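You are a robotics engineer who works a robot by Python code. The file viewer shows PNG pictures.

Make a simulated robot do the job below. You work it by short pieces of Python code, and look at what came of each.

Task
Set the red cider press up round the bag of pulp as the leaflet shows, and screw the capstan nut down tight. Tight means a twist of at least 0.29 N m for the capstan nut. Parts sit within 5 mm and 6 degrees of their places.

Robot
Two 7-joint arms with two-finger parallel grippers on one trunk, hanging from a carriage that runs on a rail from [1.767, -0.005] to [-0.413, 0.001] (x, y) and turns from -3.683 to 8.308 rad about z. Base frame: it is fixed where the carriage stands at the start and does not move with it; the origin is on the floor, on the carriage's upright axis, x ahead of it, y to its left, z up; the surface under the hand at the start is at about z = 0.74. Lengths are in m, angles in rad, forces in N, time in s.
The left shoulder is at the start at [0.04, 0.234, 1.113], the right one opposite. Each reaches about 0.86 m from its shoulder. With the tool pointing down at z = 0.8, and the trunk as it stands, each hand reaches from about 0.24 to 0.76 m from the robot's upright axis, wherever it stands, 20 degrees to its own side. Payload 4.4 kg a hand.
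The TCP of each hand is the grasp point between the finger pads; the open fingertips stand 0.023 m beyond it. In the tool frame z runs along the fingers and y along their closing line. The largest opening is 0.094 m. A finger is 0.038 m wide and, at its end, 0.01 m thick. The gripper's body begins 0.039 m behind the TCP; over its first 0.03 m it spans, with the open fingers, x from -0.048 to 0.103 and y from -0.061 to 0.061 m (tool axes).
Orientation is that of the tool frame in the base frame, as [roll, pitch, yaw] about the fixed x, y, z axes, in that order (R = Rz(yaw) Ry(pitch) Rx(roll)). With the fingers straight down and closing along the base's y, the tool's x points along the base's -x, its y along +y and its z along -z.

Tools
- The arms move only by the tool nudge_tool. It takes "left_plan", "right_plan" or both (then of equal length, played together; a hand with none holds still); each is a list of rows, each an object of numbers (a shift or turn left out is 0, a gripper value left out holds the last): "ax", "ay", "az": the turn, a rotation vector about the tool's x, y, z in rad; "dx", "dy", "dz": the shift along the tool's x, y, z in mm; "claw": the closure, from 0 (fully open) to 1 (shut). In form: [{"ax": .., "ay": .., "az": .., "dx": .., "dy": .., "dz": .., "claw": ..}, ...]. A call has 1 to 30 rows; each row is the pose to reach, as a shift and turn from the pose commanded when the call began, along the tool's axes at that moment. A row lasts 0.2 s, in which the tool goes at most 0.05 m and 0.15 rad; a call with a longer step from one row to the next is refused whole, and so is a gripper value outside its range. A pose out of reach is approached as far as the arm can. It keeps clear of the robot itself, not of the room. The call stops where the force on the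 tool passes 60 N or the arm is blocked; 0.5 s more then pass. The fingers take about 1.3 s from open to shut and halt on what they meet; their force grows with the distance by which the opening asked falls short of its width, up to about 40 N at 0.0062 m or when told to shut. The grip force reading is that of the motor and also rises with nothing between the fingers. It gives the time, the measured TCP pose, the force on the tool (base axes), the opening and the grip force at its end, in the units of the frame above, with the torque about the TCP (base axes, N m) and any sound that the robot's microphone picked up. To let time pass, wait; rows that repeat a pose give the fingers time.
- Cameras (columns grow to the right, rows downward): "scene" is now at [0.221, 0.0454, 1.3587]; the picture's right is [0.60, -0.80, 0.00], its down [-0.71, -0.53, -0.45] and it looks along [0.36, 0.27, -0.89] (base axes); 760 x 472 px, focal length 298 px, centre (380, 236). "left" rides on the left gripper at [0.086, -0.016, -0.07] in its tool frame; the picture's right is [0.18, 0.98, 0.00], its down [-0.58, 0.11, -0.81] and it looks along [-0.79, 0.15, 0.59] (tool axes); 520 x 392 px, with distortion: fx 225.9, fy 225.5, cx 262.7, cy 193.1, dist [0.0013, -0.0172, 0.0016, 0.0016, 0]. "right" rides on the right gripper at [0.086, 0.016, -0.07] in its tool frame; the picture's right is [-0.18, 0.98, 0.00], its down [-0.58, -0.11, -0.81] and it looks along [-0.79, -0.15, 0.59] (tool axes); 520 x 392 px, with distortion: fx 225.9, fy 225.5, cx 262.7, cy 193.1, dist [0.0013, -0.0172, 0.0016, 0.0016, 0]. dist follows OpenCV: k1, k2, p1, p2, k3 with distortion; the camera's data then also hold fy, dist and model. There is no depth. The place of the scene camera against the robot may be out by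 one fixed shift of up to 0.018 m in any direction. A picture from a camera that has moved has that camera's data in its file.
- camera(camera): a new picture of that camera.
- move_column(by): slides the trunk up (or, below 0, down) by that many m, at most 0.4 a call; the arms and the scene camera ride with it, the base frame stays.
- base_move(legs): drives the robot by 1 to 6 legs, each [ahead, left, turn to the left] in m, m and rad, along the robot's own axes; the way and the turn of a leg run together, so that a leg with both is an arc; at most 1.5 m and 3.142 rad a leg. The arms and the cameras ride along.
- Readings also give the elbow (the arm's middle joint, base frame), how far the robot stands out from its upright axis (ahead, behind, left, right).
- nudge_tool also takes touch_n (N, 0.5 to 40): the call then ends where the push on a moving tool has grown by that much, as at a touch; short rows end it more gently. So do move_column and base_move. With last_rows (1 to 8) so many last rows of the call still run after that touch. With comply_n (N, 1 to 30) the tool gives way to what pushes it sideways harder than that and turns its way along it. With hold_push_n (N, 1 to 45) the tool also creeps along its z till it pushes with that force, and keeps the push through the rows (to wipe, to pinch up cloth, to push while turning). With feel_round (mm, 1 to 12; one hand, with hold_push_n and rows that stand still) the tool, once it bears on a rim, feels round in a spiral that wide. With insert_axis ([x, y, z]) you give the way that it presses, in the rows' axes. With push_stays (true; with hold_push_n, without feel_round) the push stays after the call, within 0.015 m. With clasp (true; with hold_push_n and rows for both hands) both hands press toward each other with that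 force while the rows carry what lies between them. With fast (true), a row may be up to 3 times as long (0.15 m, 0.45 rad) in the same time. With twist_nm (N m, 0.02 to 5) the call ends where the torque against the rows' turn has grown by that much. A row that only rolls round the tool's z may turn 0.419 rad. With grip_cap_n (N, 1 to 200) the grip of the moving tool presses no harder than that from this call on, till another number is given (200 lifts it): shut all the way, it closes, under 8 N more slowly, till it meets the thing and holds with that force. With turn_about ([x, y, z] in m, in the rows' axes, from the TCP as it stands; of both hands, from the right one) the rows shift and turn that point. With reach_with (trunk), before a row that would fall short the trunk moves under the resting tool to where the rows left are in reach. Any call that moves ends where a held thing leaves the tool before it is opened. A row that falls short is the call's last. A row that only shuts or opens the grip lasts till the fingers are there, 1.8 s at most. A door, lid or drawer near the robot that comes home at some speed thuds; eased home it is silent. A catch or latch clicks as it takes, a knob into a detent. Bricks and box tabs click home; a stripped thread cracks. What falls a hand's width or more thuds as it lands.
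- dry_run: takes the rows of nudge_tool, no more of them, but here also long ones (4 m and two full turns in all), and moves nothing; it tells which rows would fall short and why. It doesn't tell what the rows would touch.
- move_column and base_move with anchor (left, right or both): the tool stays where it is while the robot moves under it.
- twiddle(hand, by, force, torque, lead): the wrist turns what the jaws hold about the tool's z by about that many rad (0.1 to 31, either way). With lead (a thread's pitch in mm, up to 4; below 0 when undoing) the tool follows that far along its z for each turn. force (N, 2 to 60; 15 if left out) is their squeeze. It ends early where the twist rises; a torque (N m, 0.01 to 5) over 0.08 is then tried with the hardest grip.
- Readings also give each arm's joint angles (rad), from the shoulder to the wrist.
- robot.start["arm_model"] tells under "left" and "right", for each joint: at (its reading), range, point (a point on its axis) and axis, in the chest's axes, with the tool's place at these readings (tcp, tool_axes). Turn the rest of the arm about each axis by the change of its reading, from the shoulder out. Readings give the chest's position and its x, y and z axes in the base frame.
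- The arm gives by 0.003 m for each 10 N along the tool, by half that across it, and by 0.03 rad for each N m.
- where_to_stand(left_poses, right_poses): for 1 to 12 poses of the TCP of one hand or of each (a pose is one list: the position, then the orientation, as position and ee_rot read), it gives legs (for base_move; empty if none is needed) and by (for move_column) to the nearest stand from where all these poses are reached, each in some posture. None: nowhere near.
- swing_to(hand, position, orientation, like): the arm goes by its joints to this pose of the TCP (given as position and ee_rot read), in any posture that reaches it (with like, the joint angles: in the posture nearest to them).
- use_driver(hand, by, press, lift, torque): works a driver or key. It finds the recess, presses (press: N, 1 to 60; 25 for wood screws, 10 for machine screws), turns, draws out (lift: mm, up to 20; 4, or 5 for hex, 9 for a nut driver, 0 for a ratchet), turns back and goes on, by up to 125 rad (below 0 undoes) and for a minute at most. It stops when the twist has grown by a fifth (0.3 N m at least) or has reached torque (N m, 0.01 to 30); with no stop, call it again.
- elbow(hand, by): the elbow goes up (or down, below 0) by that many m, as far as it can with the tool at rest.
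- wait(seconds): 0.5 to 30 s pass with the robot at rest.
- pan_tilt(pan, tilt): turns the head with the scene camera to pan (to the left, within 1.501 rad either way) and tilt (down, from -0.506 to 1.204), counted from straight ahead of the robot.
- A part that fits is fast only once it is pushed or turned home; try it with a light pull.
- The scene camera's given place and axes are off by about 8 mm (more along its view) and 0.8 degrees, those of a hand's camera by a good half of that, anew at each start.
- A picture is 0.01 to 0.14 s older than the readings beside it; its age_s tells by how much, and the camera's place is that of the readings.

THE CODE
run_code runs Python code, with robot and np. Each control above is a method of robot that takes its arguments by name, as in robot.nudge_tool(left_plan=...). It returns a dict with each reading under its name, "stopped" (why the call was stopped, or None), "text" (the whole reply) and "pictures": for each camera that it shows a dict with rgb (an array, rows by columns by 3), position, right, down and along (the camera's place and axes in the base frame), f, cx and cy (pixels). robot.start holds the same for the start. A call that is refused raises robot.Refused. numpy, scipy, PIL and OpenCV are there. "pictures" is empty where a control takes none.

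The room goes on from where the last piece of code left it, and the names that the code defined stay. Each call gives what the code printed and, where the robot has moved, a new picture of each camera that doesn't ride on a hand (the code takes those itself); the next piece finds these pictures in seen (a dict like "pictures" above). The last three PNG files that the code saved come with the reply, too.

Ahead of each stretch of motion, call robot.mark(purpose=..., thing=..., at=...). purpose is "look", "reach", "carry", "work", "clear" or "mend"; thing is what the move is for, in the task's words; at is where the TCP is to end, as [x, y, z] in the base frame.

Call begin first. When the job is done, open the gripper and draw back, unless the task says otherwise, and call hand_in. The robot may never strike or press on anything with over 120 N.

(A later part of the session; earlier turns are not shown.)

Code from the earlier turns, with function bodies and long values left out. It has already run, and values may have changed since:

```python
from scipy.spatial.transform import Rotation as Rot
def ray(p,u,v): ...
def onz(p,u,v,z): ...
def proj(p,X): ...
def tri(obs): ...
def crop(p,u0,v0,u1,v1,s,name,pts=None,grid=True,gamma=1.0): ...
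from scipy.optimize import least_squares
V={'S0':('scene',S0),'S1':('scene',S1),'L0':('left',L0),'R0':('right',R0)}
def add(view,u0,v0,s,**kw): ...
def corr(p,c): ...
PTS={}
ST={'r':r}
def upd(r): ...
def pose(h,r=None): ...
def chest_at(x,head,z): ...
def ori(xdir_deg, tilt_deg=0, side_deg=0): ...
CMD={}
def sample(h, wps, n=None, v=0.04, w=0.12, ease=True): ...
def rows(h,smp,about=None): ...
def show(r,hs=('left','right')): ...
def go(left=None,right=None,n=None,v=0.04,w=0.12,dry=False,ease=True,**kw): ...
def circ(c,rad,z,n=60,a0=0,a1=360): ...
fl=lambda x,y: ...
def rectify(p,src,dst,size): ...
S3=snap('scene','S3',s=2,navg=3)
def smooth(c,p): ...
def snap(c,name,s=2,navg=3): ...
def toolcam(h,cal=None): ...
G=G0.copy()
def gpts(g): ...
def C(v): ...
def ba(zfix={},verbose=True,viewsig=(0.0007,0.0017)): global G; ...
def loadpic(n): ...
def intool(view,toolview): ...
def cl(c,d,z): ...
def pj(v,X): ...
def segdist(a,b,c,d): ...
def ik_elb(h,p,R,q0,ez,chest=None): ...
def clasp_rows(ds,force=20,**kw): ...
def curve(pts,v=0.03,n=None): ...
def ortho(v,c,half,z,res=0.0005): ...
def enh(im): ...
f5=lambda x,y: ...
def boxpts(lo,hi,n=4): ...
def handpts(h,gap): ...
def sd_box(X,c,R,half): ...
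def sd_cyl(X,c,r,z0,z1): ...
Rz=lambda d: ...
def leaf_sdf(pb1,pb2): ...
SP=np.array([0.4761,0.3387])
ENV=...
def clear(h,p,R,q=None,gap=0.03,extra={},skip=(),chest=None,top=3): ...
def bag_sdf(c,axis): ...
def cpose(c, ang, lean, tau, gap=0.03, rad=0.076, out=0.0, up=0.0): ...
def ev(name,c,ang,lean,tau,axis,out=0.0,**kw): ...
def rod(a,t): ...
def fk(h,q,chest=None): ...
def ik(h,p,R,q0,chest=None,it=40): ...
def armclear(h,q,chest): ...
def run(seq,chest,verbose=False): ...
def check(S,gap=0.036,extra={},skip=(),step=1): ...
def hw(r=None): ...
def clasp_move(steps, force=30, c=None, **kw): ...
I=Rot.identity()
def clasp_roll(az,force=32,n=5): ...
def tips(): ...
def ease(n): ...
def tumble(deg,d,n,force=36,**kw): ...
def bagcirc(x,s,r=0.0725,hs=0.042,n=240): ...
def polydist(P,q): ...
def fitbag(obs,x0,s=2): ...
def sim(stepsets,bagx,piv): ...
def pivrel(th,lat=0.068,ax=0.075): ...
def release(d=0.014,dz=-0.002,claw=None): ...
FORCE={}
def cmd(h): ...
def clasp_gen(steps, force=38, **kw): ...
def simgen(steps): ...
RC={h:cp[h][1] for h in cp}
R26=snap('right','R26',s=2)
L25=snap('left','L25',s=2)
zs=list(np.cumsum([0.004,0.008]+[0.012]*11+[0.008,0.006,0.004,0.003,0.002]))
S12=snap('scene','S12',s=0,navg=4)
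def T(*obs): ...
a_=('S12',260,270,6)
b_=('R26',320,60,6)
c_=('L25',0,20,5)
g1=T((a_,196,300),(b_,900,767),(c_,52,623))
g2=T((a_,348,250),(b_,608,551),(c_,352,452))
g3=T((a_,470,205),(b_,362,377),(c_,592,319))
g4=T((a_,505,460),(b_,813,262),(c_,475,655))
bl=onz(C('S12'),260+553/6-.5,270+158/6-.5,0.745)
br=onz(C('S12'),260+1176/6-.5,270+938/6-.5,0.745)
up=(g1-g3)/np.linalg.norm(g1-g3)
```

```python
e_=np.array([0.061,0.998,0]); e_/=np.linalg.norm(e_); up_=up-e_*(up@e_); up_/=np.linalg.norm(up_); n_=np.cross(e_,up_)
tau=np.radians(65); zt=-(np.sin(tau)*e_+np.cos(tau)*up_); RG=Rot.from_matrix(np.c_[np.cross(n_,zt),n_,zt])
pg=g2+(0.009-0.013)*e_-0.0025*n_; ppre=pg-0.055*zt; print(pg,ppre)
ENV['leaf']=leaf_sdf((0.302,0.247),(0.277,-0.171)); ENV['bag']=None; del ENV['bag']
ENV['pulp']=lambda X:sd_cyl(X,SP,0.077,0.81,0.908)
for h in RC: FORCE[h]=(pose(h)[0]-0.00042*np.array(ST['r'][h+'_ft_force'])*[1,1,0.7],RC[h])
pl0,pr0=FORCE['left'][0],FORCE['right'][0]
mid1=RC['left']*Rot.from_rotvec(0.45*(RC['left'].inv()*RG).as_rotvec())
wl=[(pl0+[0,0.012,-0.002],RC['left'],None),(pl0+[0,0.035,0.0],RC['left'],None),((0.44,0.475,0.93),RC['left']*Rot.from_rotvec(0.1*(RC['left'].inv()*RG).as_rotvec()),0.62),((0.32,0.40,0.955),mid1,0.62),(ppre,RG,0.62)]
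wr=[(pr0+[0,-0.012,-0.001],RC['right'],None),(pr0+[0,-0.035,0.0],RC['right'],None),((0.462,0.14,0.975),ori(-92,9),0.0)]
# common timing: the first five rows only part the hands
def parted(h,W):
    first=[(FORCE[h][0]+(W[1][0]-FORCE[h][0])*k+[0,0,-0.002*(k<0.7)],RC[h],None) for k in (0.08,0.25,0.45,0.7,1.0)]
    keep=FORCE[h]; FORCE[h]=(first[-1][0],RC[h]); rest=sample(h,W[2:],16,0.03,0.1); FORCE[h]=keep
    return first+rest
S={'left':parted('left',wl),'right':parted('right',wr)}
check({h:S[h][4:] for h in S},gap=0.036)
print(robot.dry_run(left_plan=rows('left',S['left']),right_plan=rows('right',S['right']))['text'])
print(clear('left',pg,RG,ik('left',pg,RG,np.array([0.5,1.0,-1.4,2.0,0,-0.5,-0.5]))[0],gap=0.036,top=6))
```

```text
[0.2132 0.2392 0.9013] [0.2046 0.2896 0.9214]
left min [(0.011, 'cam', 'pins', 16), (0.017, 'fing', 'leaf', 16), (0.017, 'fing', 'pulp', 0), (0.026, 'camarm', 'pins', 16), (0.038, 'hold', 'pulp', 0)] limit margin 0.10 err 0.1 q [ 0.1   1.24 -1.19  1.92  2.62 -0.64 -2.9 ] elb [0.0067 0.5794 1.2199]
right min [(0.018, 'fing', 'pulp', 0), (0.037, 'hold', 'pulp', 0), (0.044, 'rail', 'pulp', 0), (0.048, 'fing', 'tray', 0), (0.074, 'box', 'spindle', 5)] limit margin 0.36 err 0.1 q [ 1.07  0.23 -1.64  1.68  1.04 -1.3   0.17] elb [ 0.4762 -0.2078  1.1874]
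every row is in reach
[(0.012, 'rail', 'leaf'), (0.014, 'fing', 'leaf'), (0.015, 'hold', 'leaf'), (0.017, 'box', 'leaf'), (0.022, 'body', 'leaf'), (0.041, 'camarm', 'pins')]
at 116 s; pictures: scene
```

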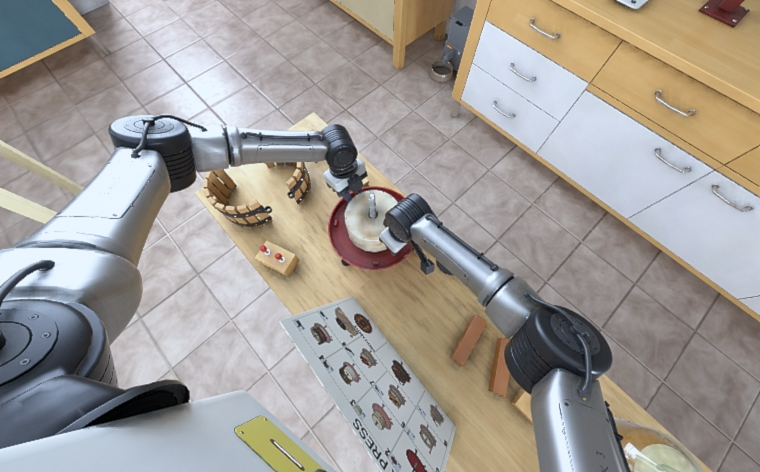

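```python
wl=[wl[0],wl[1],((0.45,0.50,0.955),ori(90,6),0.5),((0.33,0.62,0.985),ori(92,2),0.5),((0.197,0.70,0.965),ori(94,0),0.5)]
S={'left':parted('left',wl),'right':parted('right',wr)}
check({h:S[h][4:] for h in S},gap=0.047)
robot.mark(purpose="reach",thing="back basket half",at=[0.195,0.693,0.865])
r=upd(robot.nudge_tool(left_plan=rows('left',S['left']),right_plan=rows('right',S['right']))); FORCE.clear()
for h in S: CMD[h]=S[h][-1][:2]
show(r)
L28=snap('left','L28',s=3); R29=snap('right','R29',s=2); S13=snap('scene','S13',s=0)
```

```text
left min [(0.018, 'fing', 'pulp', 0), (0.039, 'hold', 'pulp', 0), (0.045, 'rail', 'pulp', 0), (0.049, 'box', 'spindle', 0), (0.073, 'fing', 'halfA', 4)] limit margin 0.85 err 0.0 q [ 0.71  1.62 -1.51  1.56  1.63 -0.77 -1.78] elb [-0.0143  0.607   1.3586]
right min [(0.019, 'fing', 'pulp', 0), (0.038, 'hold', 'pulp', 0), (0.044, 'rail', 'pulp', 0), (0.048, 'fing', 'tray', 0), (0.074, 'box', 'spindle', 5)] limit margin 0.36 err 0.1 q [ 1.07  0.23 -1.64  1.68  1.04 -1.3   0.17] elb [ 0.4762 -0.2078  1.1874]
t 120.6 stopped: None | chest [0.0605, -0.0002, 1.3678] [0.0598, -0.0008, 0.209]
  left [0.1982 0.6992 0.9632] xdir 93.9 z [ 0.003 -0.009 -1.   ] F [-0.1, 0.1, 0.1] T [0.01, 0.0, 0.02] gap 0.047 0.1 
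     q [0.634, 1.611, -1.436, 1.559, 1.642, -0.768, -1.792] elb [-0.0103, 0.6094, 1.3575]
  right [0.461  0.1362 0.9788] xdir -91.9 z [ 0.005  0.159 -0.987] F [0.4, 0.0, 0.2] T [0.03, 0.0, -0.02] gap 0.094 0.1 
     q [1.066, 0.237, -1.632, 1.698, 1.031, -1.307, 0.178] elb [0.477, -0.2122, 1.1878]
   ["left joints allow a turn about the tool's z of: [1.222, -4.712]", "right joints allow a turn about the tool's z of: [3.491, -3.316]", 'stops so far: 1, the hardest at 86 N']
at 121 s; pictures: scene, L28.png, R29.png
```

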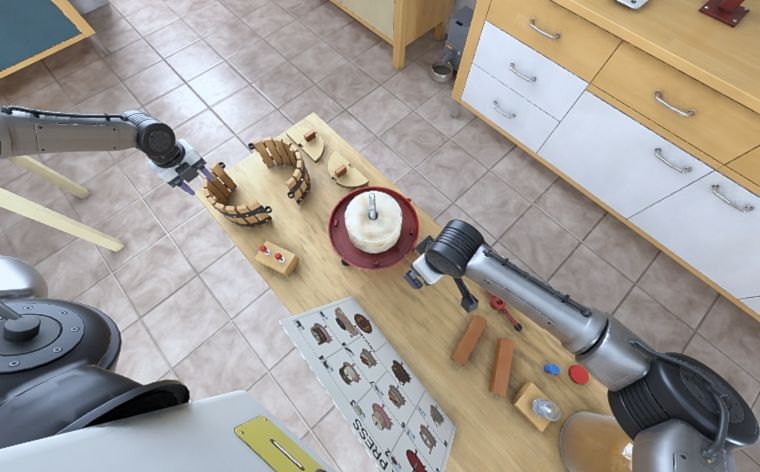

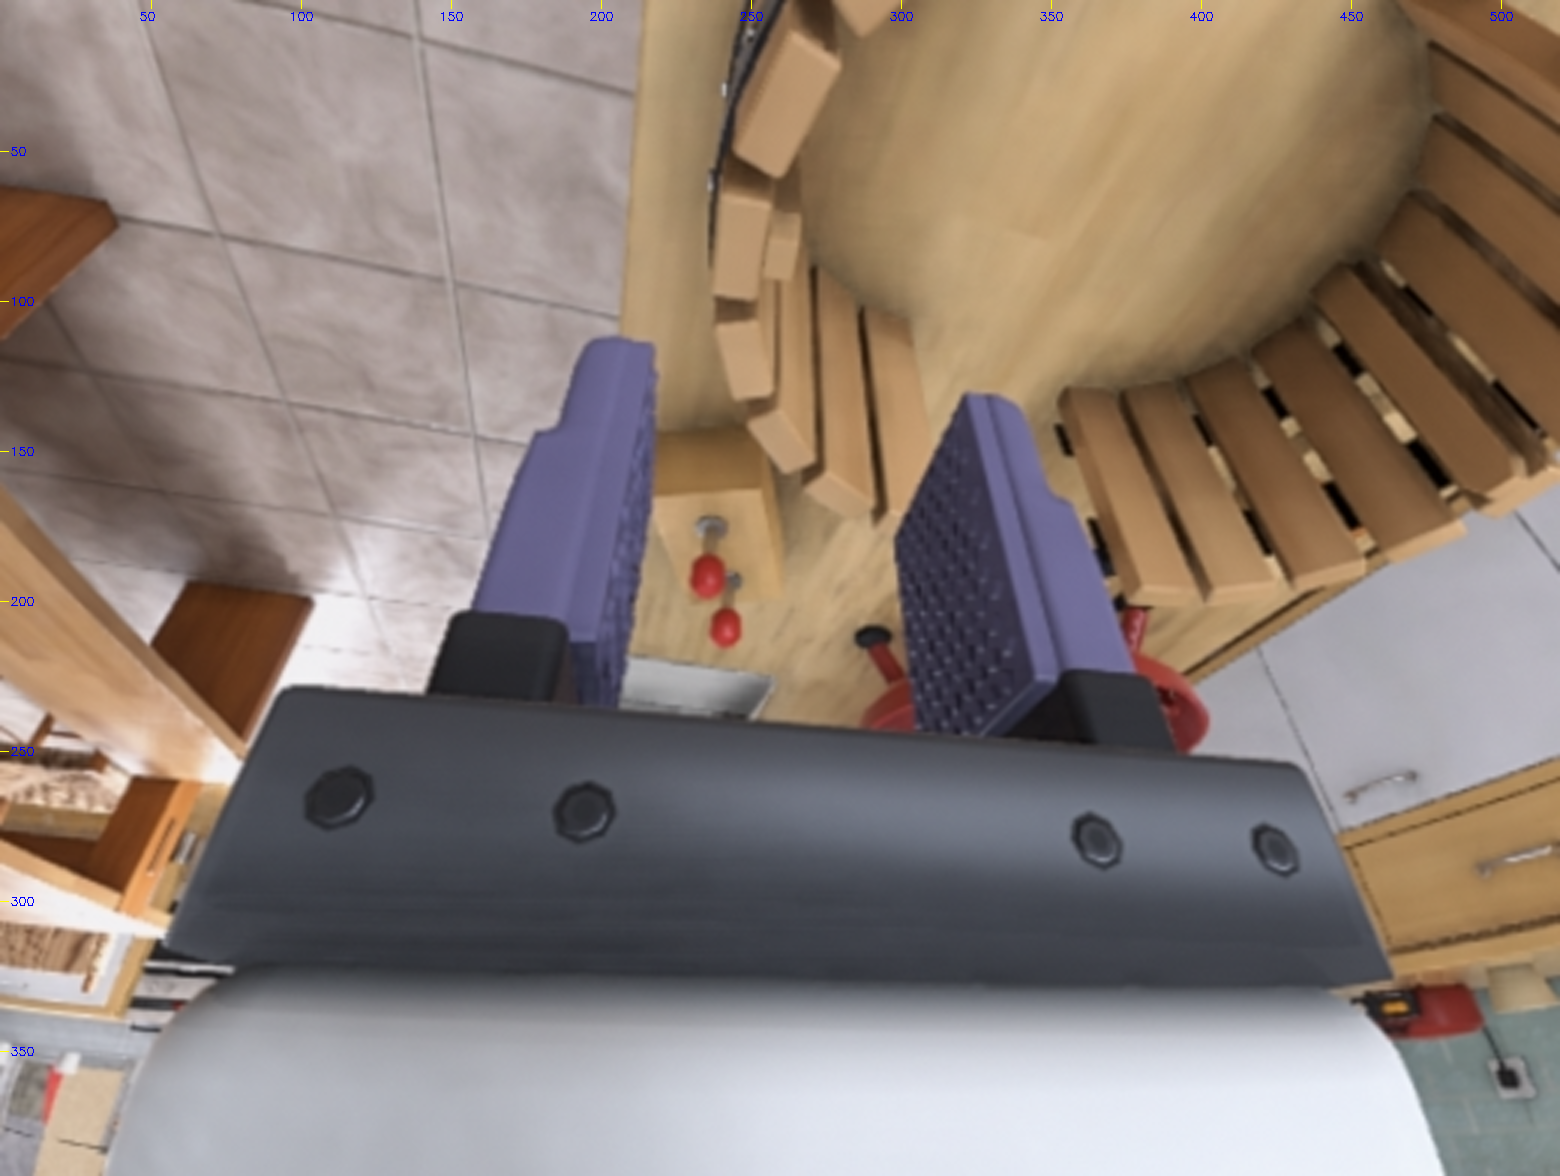

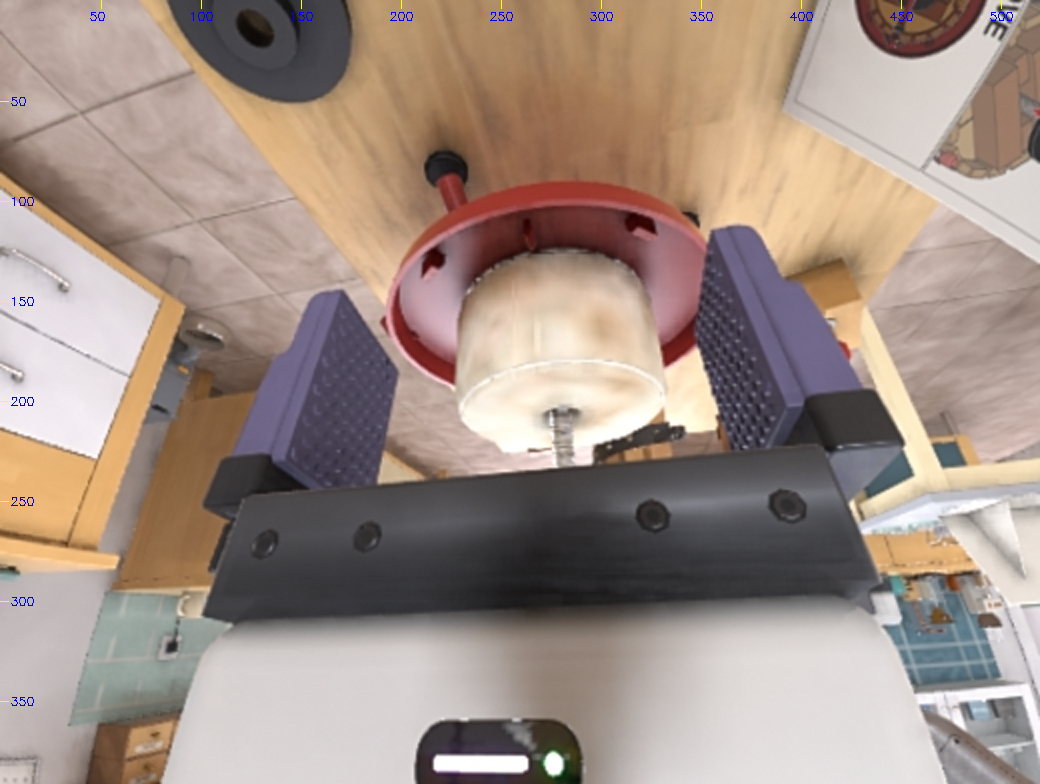

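```python
crop(L28,215,0,335,185,7,'a.png'); crop(L28,340,0,520,215,6,'b.png'); crop(S3,140,110,300,235,9,'c.png')
```

```text
at 121 s; pictures: a.png, b.png, c.png
```

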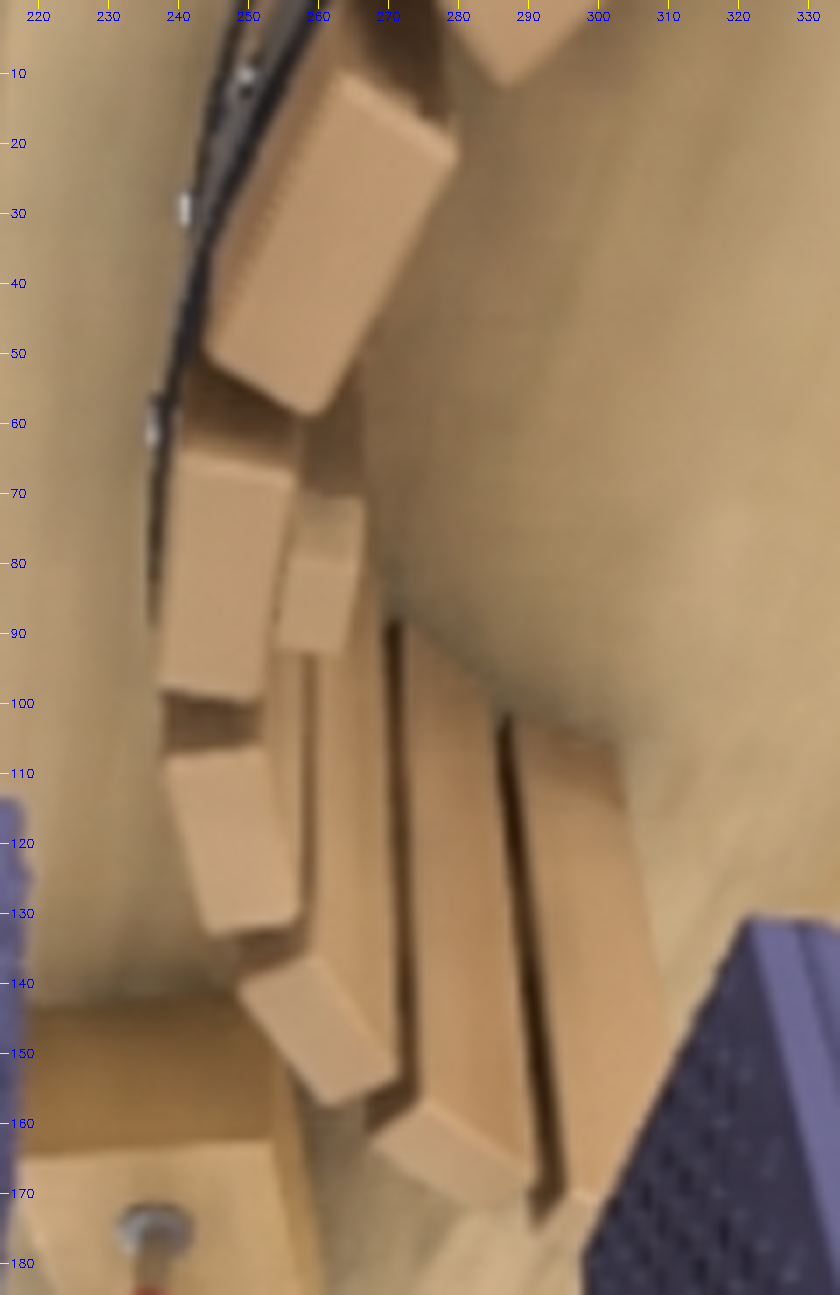

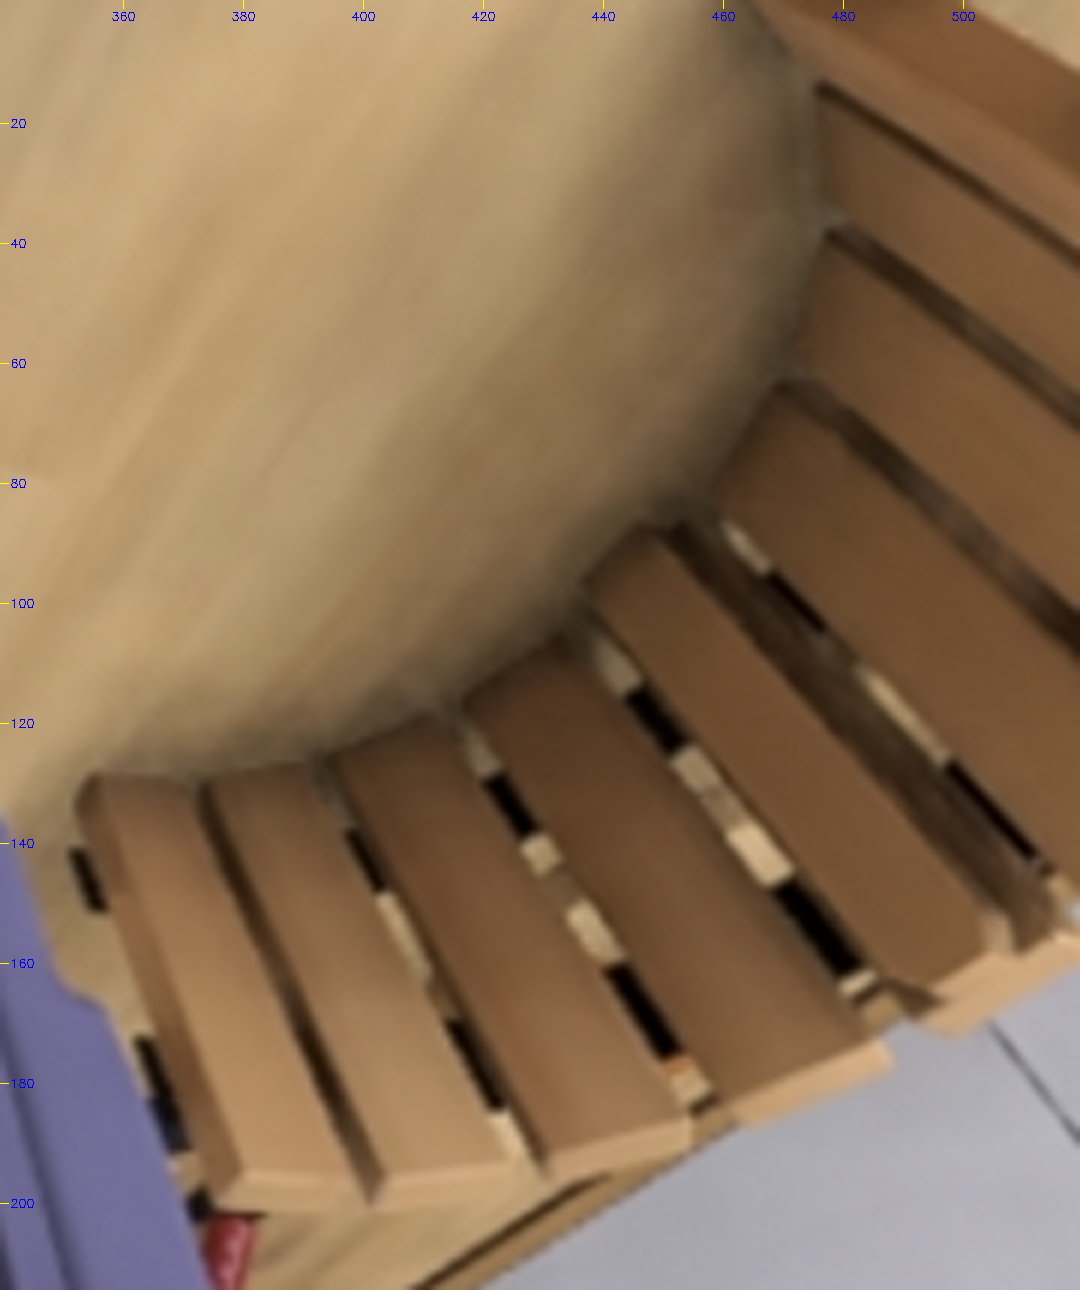

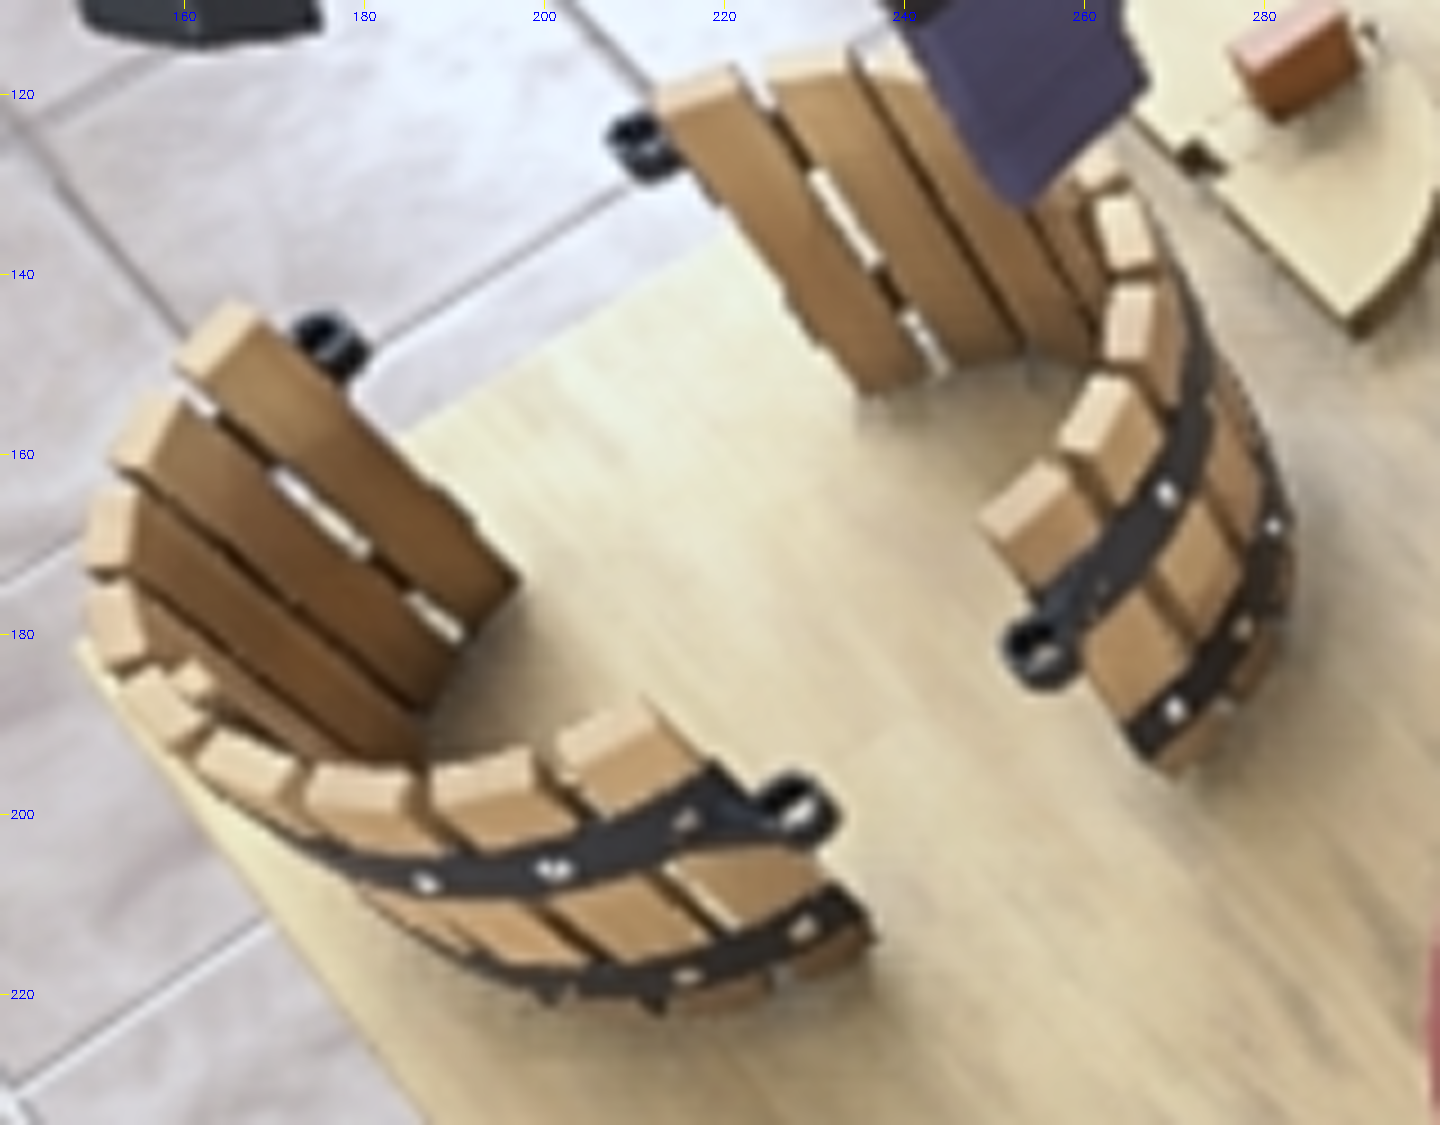

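```python
HO=[]
def ho(view,u0,v0,s,half,lst):
    for k,rr,ss,zz,x,y in lst: HO.append((view,half,k,rr,ss,zz,u0+x/s-.5,v0+y/s-.5))
# rr: 0 inner,1 outer,.5 middle ; ss: -1,0,1 ; zz: 1 top,0 bottom
ho('L28',215,0,7,'B',[(-1,1,-1,1,340,72),(-1,0,-1,1,458,155),(-1,0,1,1,315,420),(-1,1,1,1,208,350),(0,1,-1,1,182,452),(0,0,-1,1,297,470),(0,0,1,1,263,702),(0,1,1,1,160,688),(1,1,-1,1,163,757),(1,0,-1,1,262,745),(1,0,1,1,303,922),(1,1,1,1,210,938),(2,1,-1,1,237,987),(2,0,-1,1,313,955),(2,0,1,1,402,1077),(2,1,1,1,325,1108),(3,1,-1,1,367,1140),(3,0,-1,1,420,1100),(3,0,1,1,540,1180),(-2,0,1,1,507,90),(3,0,-1,0,402,620),(4,0,-1,0,515,712),(4,0,1,0,617,745)])
ho('L28',340,0,6,'A',[(-4,0,-1,1,245,1168),(-4,0,1,1,362,1180),(-4,0,-1,0,100,775),(-4,0,1,0,192,782),(-3,0,-1,1,385,1178),(-3,0,1,1,505,1163),(-3,0,-1,0,212,785),(-3,0,1,0,310,760),(-2,0,-1,1,550,1155),(-2,0,1,1,680,1118),(-2,0,-1,0,335,757),(-2,0,1,0,428,712),(-1,0,-1,1,728,1097),(-1,0,1,1,872,1040),(-1,0,-1,0,463,700),(-1,0,1,0,552,640)])
ho('L0',240,0,5,'A',[(-4,0,-1,1,710,152),(-4,1,-1,1,665,143),(-4,1,1,1,622,268),(-4,0,1,1,665,268),(-3,0,-1,1,660,296),(-3,1,-1,1,612,290),(-3,1,1,1,608,403),(-3,0,1,1,655,400),(4,0,-1,1,1222,452),(4,0,1,1,1320,385),(4,0,-1,0,993,245),(4,0,1,0,1062,177),(3,0,-1,1,1085,530),(3,0,1,1,1187,472),(3,0,-1,0,900,312),(3,0,1,0,975,262),(2,0,-1,1,958,567),(2,0,1,1,1057,535),(2,0,-1,0,800,352),(2,0,1,0,882,322)])
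ho('S3',140,110,9,'B',[(k,.5,0,1,x,y) for k,(x,y) in zip(range(-4,5),[(222,340),(148,432),(112,527),(118,618),(160,703),(248,757),(358,780),(483,772),(603,730)])]+[(-4,0,-1,0,522,580),(4,1,1,0,878,938)])
ho('S3',140,110,9,'A',[(-4,.5,0,1,1022,500),(-3,.5,0,1,1098,415),(-2,.5,0,1,1130,322),(-1,.5,0,1,1122,232),(4,.5,0,1,698,88),(3,.5,0,1,808,62)])
ho('S0',90,80,6,'B',[(k,.5,0,1,x,y) for k,(x,y) in zip(range(-4,5),[(188,386),(138,450),(110,513),(118,575),(163,625),(232,657),(322,662),(420,642)])])
ho('S0',90,80,6,'A',[(-4,.5,0,1,818,408),(-3,.5,0,1,866,350),(-2,.5,0,1,883,292),(-1,.5,0,1,872,238),(4,.5,0,1,545,185),(3,.5,0,1,625,160),(2,.5,0,1,705,153),(1,.5,0,1,777,163)])
def slat(ps,g,k,rr,ss,zz):
    a=ps[2]+k*g[0]; u=np.array([np.cos(a),np.sin(a)]); v=np.array([-u[1],u[0]])
    return np.r_[ps[:2]+u*(g[1]+rr*g[2])+v*ss*g[3]/2, ps[3]+zz*g[4]]
vs=['L28','L0','S3','S0']
def fh(x,parts=False):
    g=x[:5]; ps={'A':np.r_[x[5:8],x[11]],'B':np.r_[x[8:11],x[11]]}; cams={v:corr(C(v),x[12+6*i:18+6*i]) for i,v in enumerate(vs)}
    e=np.array([proj(cams[o[0]],slat(ps[o[1]],g,*o[2:6]))[0]-o[6:] for o in HO])
    if parts: return e
    return np.r_[e.ravel()/0.7,(x[12:].reshape(-1,6)/[.0008,.0008,.0008,.002,.002,.002]).ravel(),(x[11]-0.739)/0.002]
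x0=np.r_[np.radians(20),0.085,0.01,0.025,0.127,0.372,0.686,-0.066,0.283,0.699,np.radians(183.9),0.739,np.zeros(24)]
o=least_squares(fh,x0,loss='soft_l1',x_scale=0.01); HG=o.x[:5]; PA=np.r_[o.x[5:8],o.x[11]]; PB=np.r_[o.x[8:11],o.x[11]]
e=fh(o.x,True); print('step deg',np.degrees(HG[0]),HG[1:],'A',PA,np.degrees(PA[2]),'B',PB,np.degrees(PB[2]),'rms',np.sqrt((e**2).mean()),'max',np.abs(e).max()); print(o.x[12:].reshape(-1,6))
c28=corr(C('L28'),o.x[12:18]); zt_=PB[3]+HG[4]
def local(ps,X):
    u=np.array([np.cos(ps[2]),np.sin(ps[2])]); d=np.array(X)[:2]-ps[:2]; return np.array([d@u,d@[-u[1],u[0]],X[2]-ps[3]])
for x,y in [(358,558),(345,655),(280,650),(365,500)]: print('rib',local(PB,onz(c28,215+x/7-.5,y/7-.5,zt_)))
for x,y in [(582,578),(643,525)]: print('ribA bottom',local(PA,onz(c28,340+x/6-.5,y/6-.5,PA[3])))
for k in ('eyeA1','eyeA2'): print(k,local(PA,PTS[k]))
for k in ('eyeB1','eyeB2'): print(k,local(PB,PTS[k]))
```

```text
step deg 19.45230109925469 [0.0873 0.0112 0.0241 0.1258] A [ 0.3724  0.6859 -0.0662  0.7423] -3.7921253108718433 B [0.2808 0.7009 3.2113 0.7423] 183.9937592283513 rms 0.6395646169355291 max 4.133165681150473
[[ 0.0002 -0.      0.0003 -0.0004 -0.0005  0.0017]
 [ 0.0006 -0.0002  0.0002 -0.0007 -0.0003 -0.0011]
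 [ 0.0001  0.0002 -0.0001  0.0002 -0.0001 -0.0009]
 [ 0.      0.0001 -0.0002  0.0008 -0.0006 -0.0006]]
rib [ 0.0799 -0.0052  0.1258]
rib [0.0792 0.0053 0.1258]
rib [0.0861 0.0059 0.1258]
rib [ 0.0803 -0.011   0.1258]
ribA bottom [ 0.0773 -0.006   0.    ]
ribA bottom [0.0789 0.0081 0.    ]
eyeA1 [-0.0009 -0.1157  0.1066]
eyeA2 [-0.0009  0.1156  0.0997]
eyeB1 [-0.0019  0.115   0.0904]
eyeB2 [-0.0024 -0.1108  0.0891]
at 121 s; pictures: none, as the robot has not moved
```

```python
import inspect
print(pose('left'), pose('right'))
print(ENV.keys())
snap('left','L30'); snap('right','R30'); snap('scene','S30')
```

```text
(array([0.1982, 0.6992, 0.9632]), Rotation.from_matrix(array([[-0.0681,  0.9977,  0.0032],
                            [ 0.9976,  0.0682, -0.0088],
                            [-0.009 ,  0.0026, -1.    ]]))) (array([0.461 , 0.1362, 0.9788]), Rotation.from_matrix(array([[-0.0328, -0.9995,  0.0047],
                            [-0.9867,  0.0331,  0.1593],
                            [-0.1593,  0.0006, -0.9872]])))
dict_keys(['table', 'tray', 'leg', 'spindle', 'b1', 'b2', 'washer', 'nut', 'leaf', 'demi', 'airlock', 'halfA', 'halfB', 'pins', 'pulp'])
at 121 s; pictures: L30.png, R30.png, S30.png
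```

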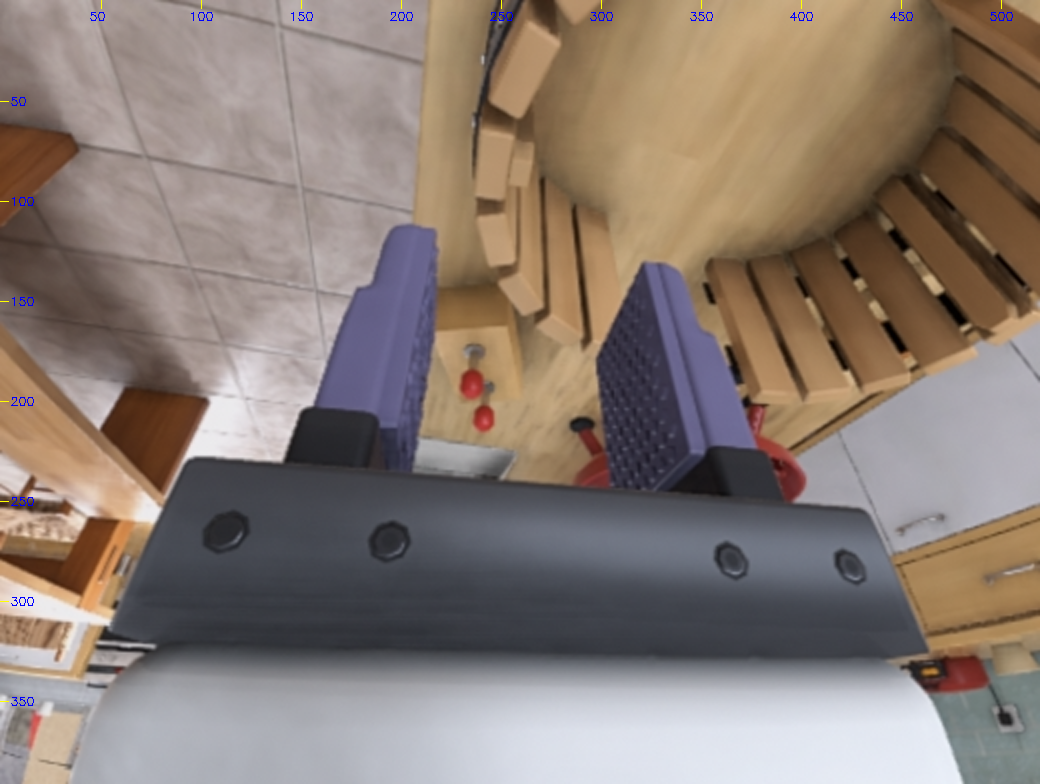

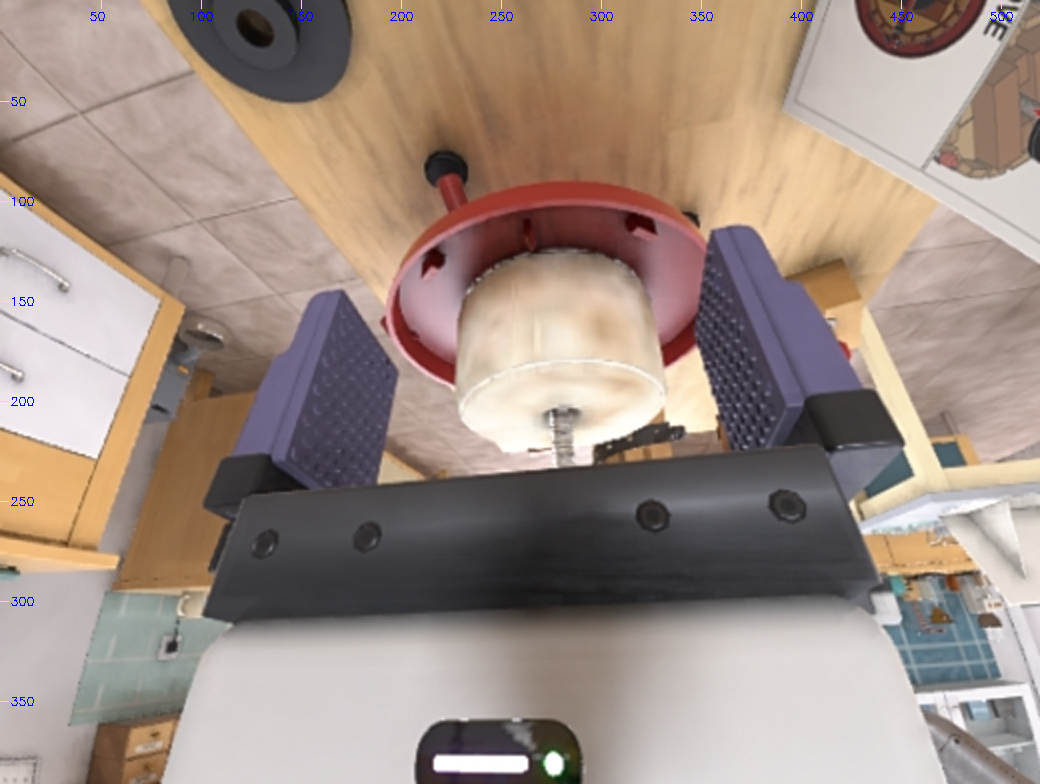

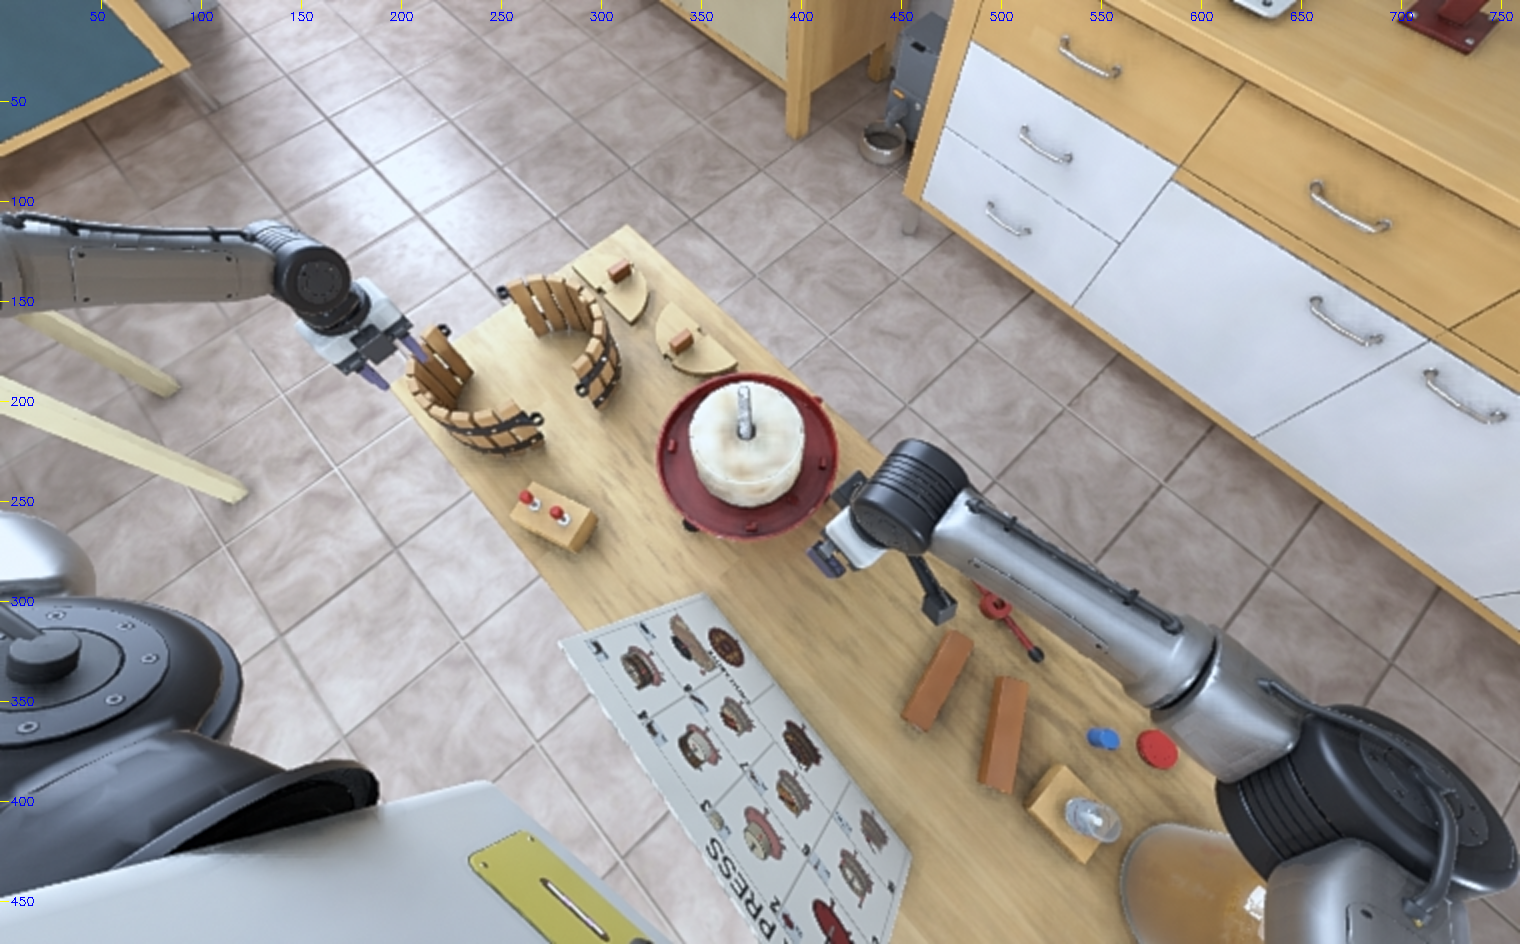

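```python
print(HG,PB,PA)
def bpts(ps,zz=(1,)):
    return np.array([slat(ps,HG,k,rr,ss,z) for k in range(-4,5) for rr in (0,1) for ss in (-1,1) for z in zz])
pts=proj(C('L30'),bpts(PB,(0,1)))
crop(V['L30'][1],210,0,330,190,7,'a.png',pts=pts)
crop(V['L30'][1],225,40,285,120,14,'b.png',pts=pts)
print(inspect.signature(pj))
```

```text
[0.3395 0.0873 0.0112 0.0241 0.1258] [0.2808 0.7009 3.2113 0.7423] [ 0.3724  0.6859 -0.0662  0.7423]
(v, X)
at 121 s; pictures: a.png, b.png
```

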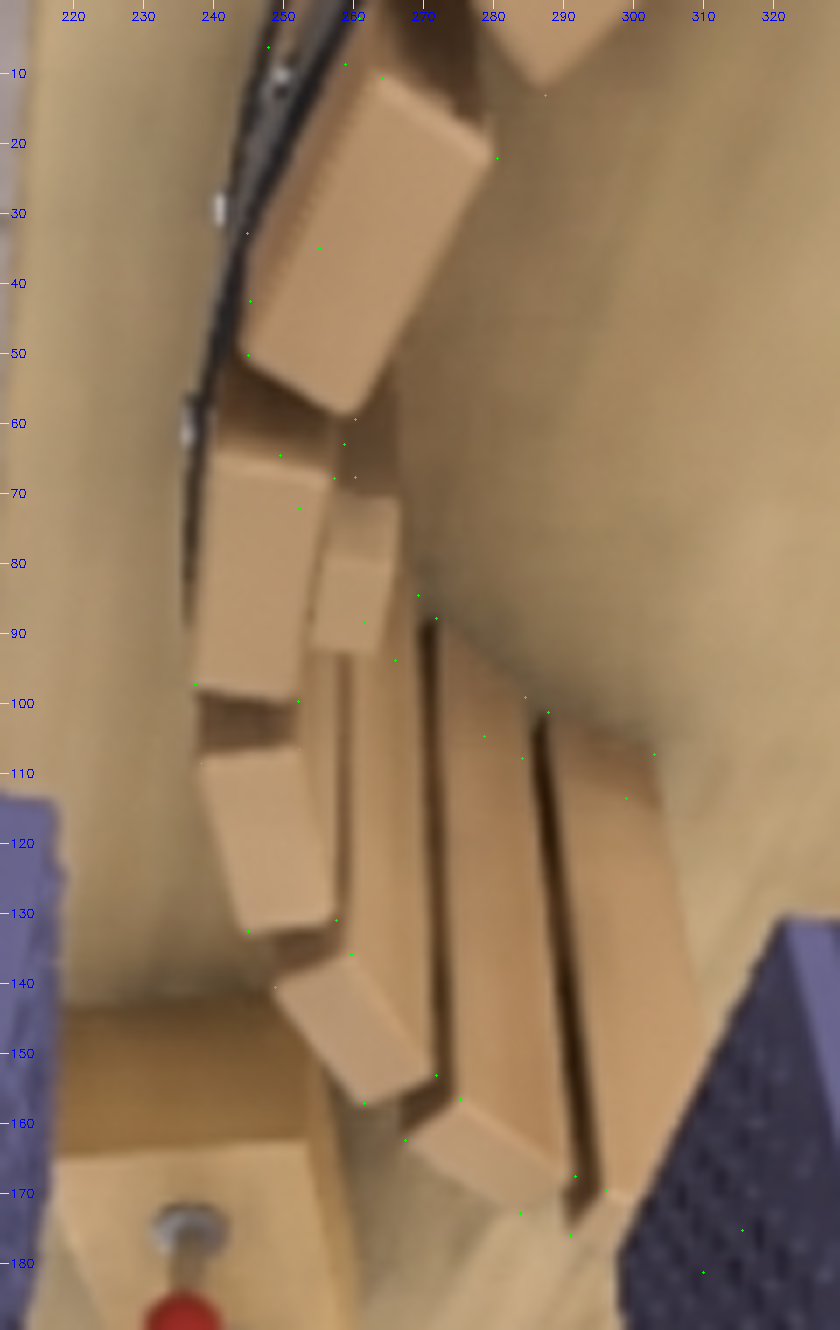

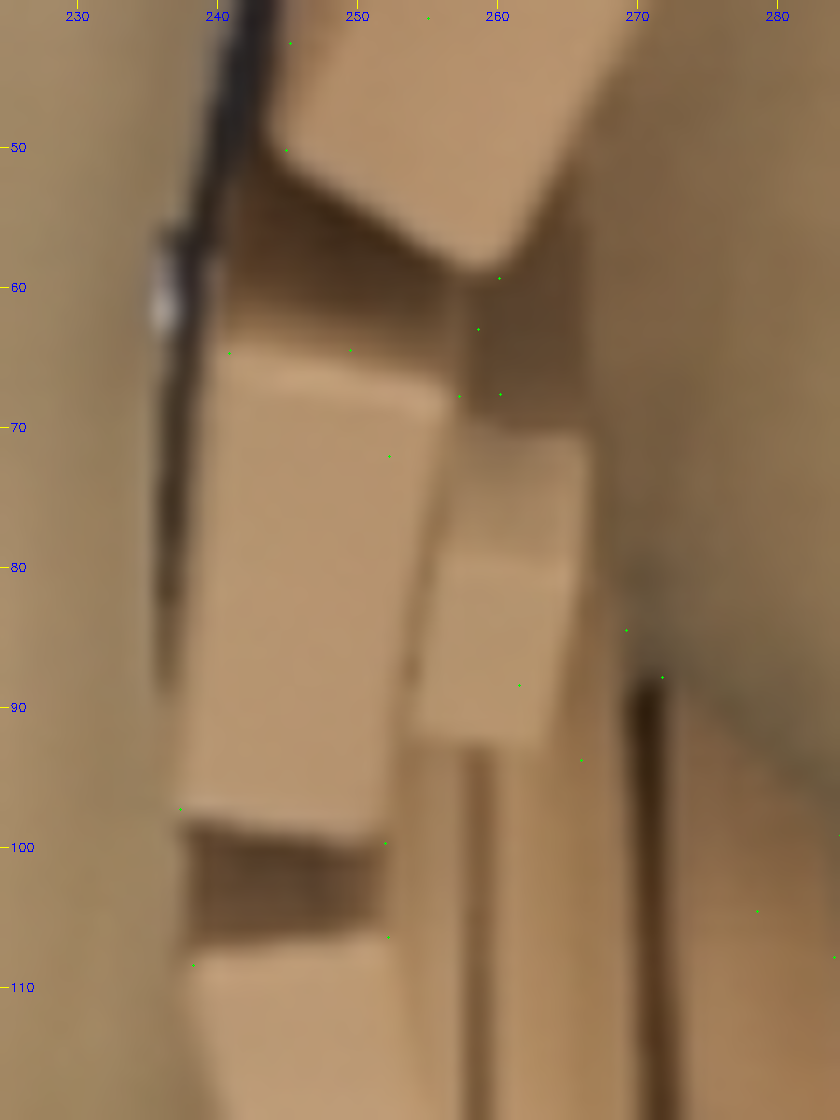

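```python
c=C('L30')
for z in (0.868,0.866,0.864,0.86):
    print(z,[np.round(local(PB,onz(c,u,v,z))[:2],4).tolist() for u,v in ((256,79.3),(265.5,80.3),(263,92.6),(254,92))])
print([np.round(local(PB,onz(c,u,v,0.8681))[:2],4).tolist() for u,v in ((240,65),(256.7,67.7),(251.5,99.7),(237.3,98))])
print(G)
print(ST['r']['text'])
```

```text
0.868 [[0.0869, -0.004], [0.0801, -0.0045], [0.0801, 0.0049], [0.0868, 0.0057]]
0.866 [[0.0867, -0.003], [0.0799, -0.0035], [0.0799, 0.0061], [0.0867, 0.0068]]
0.864 [[0.0866, -0.0019], [0.0797, -0.0025], [0.0797, 0.0072], [0.0865, 0.008]]
0.86 [[0.0863, 0.0001], [0.0792, -0.0004], [0.0793, 0.0095], [0.0862, 0.0103]]
[[0.0991, -0.0118], [0.0877, -0.012], [0.0877, 0.0121], [0.0985, 0.0127]]
[ 0.0252  0.0217  0.0395 -0.0481  0.0245  0.0473 -0.0391 -0.0587  0.0183  0.0474  0.0222 -0.0292]
time: 120.6
left_position: [0.1982, 0.6992, 0.9632]
left_ee_rot: [3.139, 0.009, 1.639]
left_ft_force: [-0.1, 0.1, 0.1]
left_ft_torque: [0.01, 0.0, 0.02]
left_finger_gap: 0.047
left_grasp_force: 0.1
left_joint angles: [0.634, 1.611, -1.436, 1.559, 1.642, -0.768, -1.792]
left_elbow: [-0.0103, 0.6094, 1.3575]
right_position: [0.461, 0.1362, 0.9788]
right_ee_rot: [3.141, 0.16, -1.604]
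right_ft_force: [0.4, 0.0, 0.2]
right_ft_torque: [0.03, 0.0, -0.02]
right_finger_gap: 0.094
right_grasp_force: 0.1
right_joint angles: [1.066, 0.237, -1.632, 1.698, 1.031, -1.307, 0.178]
right_elbow: [0.477, -0.2122, 1.1878]
left joints allow a turn about the tool's z of: [1.222, -4.712]
right joints allow a turn about the tool's z of: [3.491, -3.316]
trunk travel left (down, up): [-0.506, 0.264]
robot x, y, heading: [0.0598, -0.0008, 0.209]
stands out: [0.483, 0.094, 0.774, 0.35]
chest position: [0.0605, -0.0002, 1.3678]
chest axes: [[0.979, 0.2039, 0.0001], [-0.2039, 0.979, 0.0001], [-0.0001, -0.0001, 1.0]]
head pan, tilt: [0.602, 1.201]
stops so far: 1, the hardest at 86 N
at 121 s; pictures: none, as the robot has not moved
```

```python
u=np.array([np.cos(PB[2]),np.sin(PB[2])])
gB=np.r_[PB[:2]+0.0894*u,0.8720]
RB=ori(np.degrees(PB[2])-90)
print(gB)
robot.mark(purpose='reach',thing='back basket half',at=gB.tolist())
S=go(left=[(gB+[0,0,0.03],RB,None),(gB,RB,None)],dry=True,v=0.025)
check(S,gap=0.047,skip=('halfB',))
r=go(left=[(gB+[0,0,0.03],RB,None),(gB,RB,None)],v=0.025)
snap('left','L31')
print(pose('left')[0]-gB)
```

```text
[0.1916 0.6947 0.872 ]
6 every row is in reach
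left min [(0.11, 'fing', 'table', 5), (0.121, 'rail', 'halfA', 5), (0.122, 'body', 'halfA', 5), (0.124, 'hold', 'halfA', 5), (0.126, 'fing', 'halfA', 3)] limit margin 0.96 err 0.1 q [ 0.55  1.43 -1.51  1.37  1.66 -0.61 -1.82] elb [0.0212 0.6055 1.2985]
t 122.3 stopped: None | chest [0.0599, 0.0002, 1.368] [0.0598, -0.0008, 0.209]
  left [0.1951 0.6933 0.8689] xdir 93.9 z [ 0.001 -0.009 -1.   ] F [-0.4, -0.6, 0.7] T [0.01, 0.0, 0.0] gap 0.047 0.1 
     q [0.614, 1.422, -1.587, 1.36, 1.681, -0.602, -1.833] elb [0.0265, 0.6043, 1.2988]
   ["left joints allow a turn about the tool's z of: [1.047, -4.712]", 'stops so far: 1, the hardest at 86 N']
[ 0.0035 -0.0014 -0.0031]
at 122 s; pictures: scene, L31.png
```

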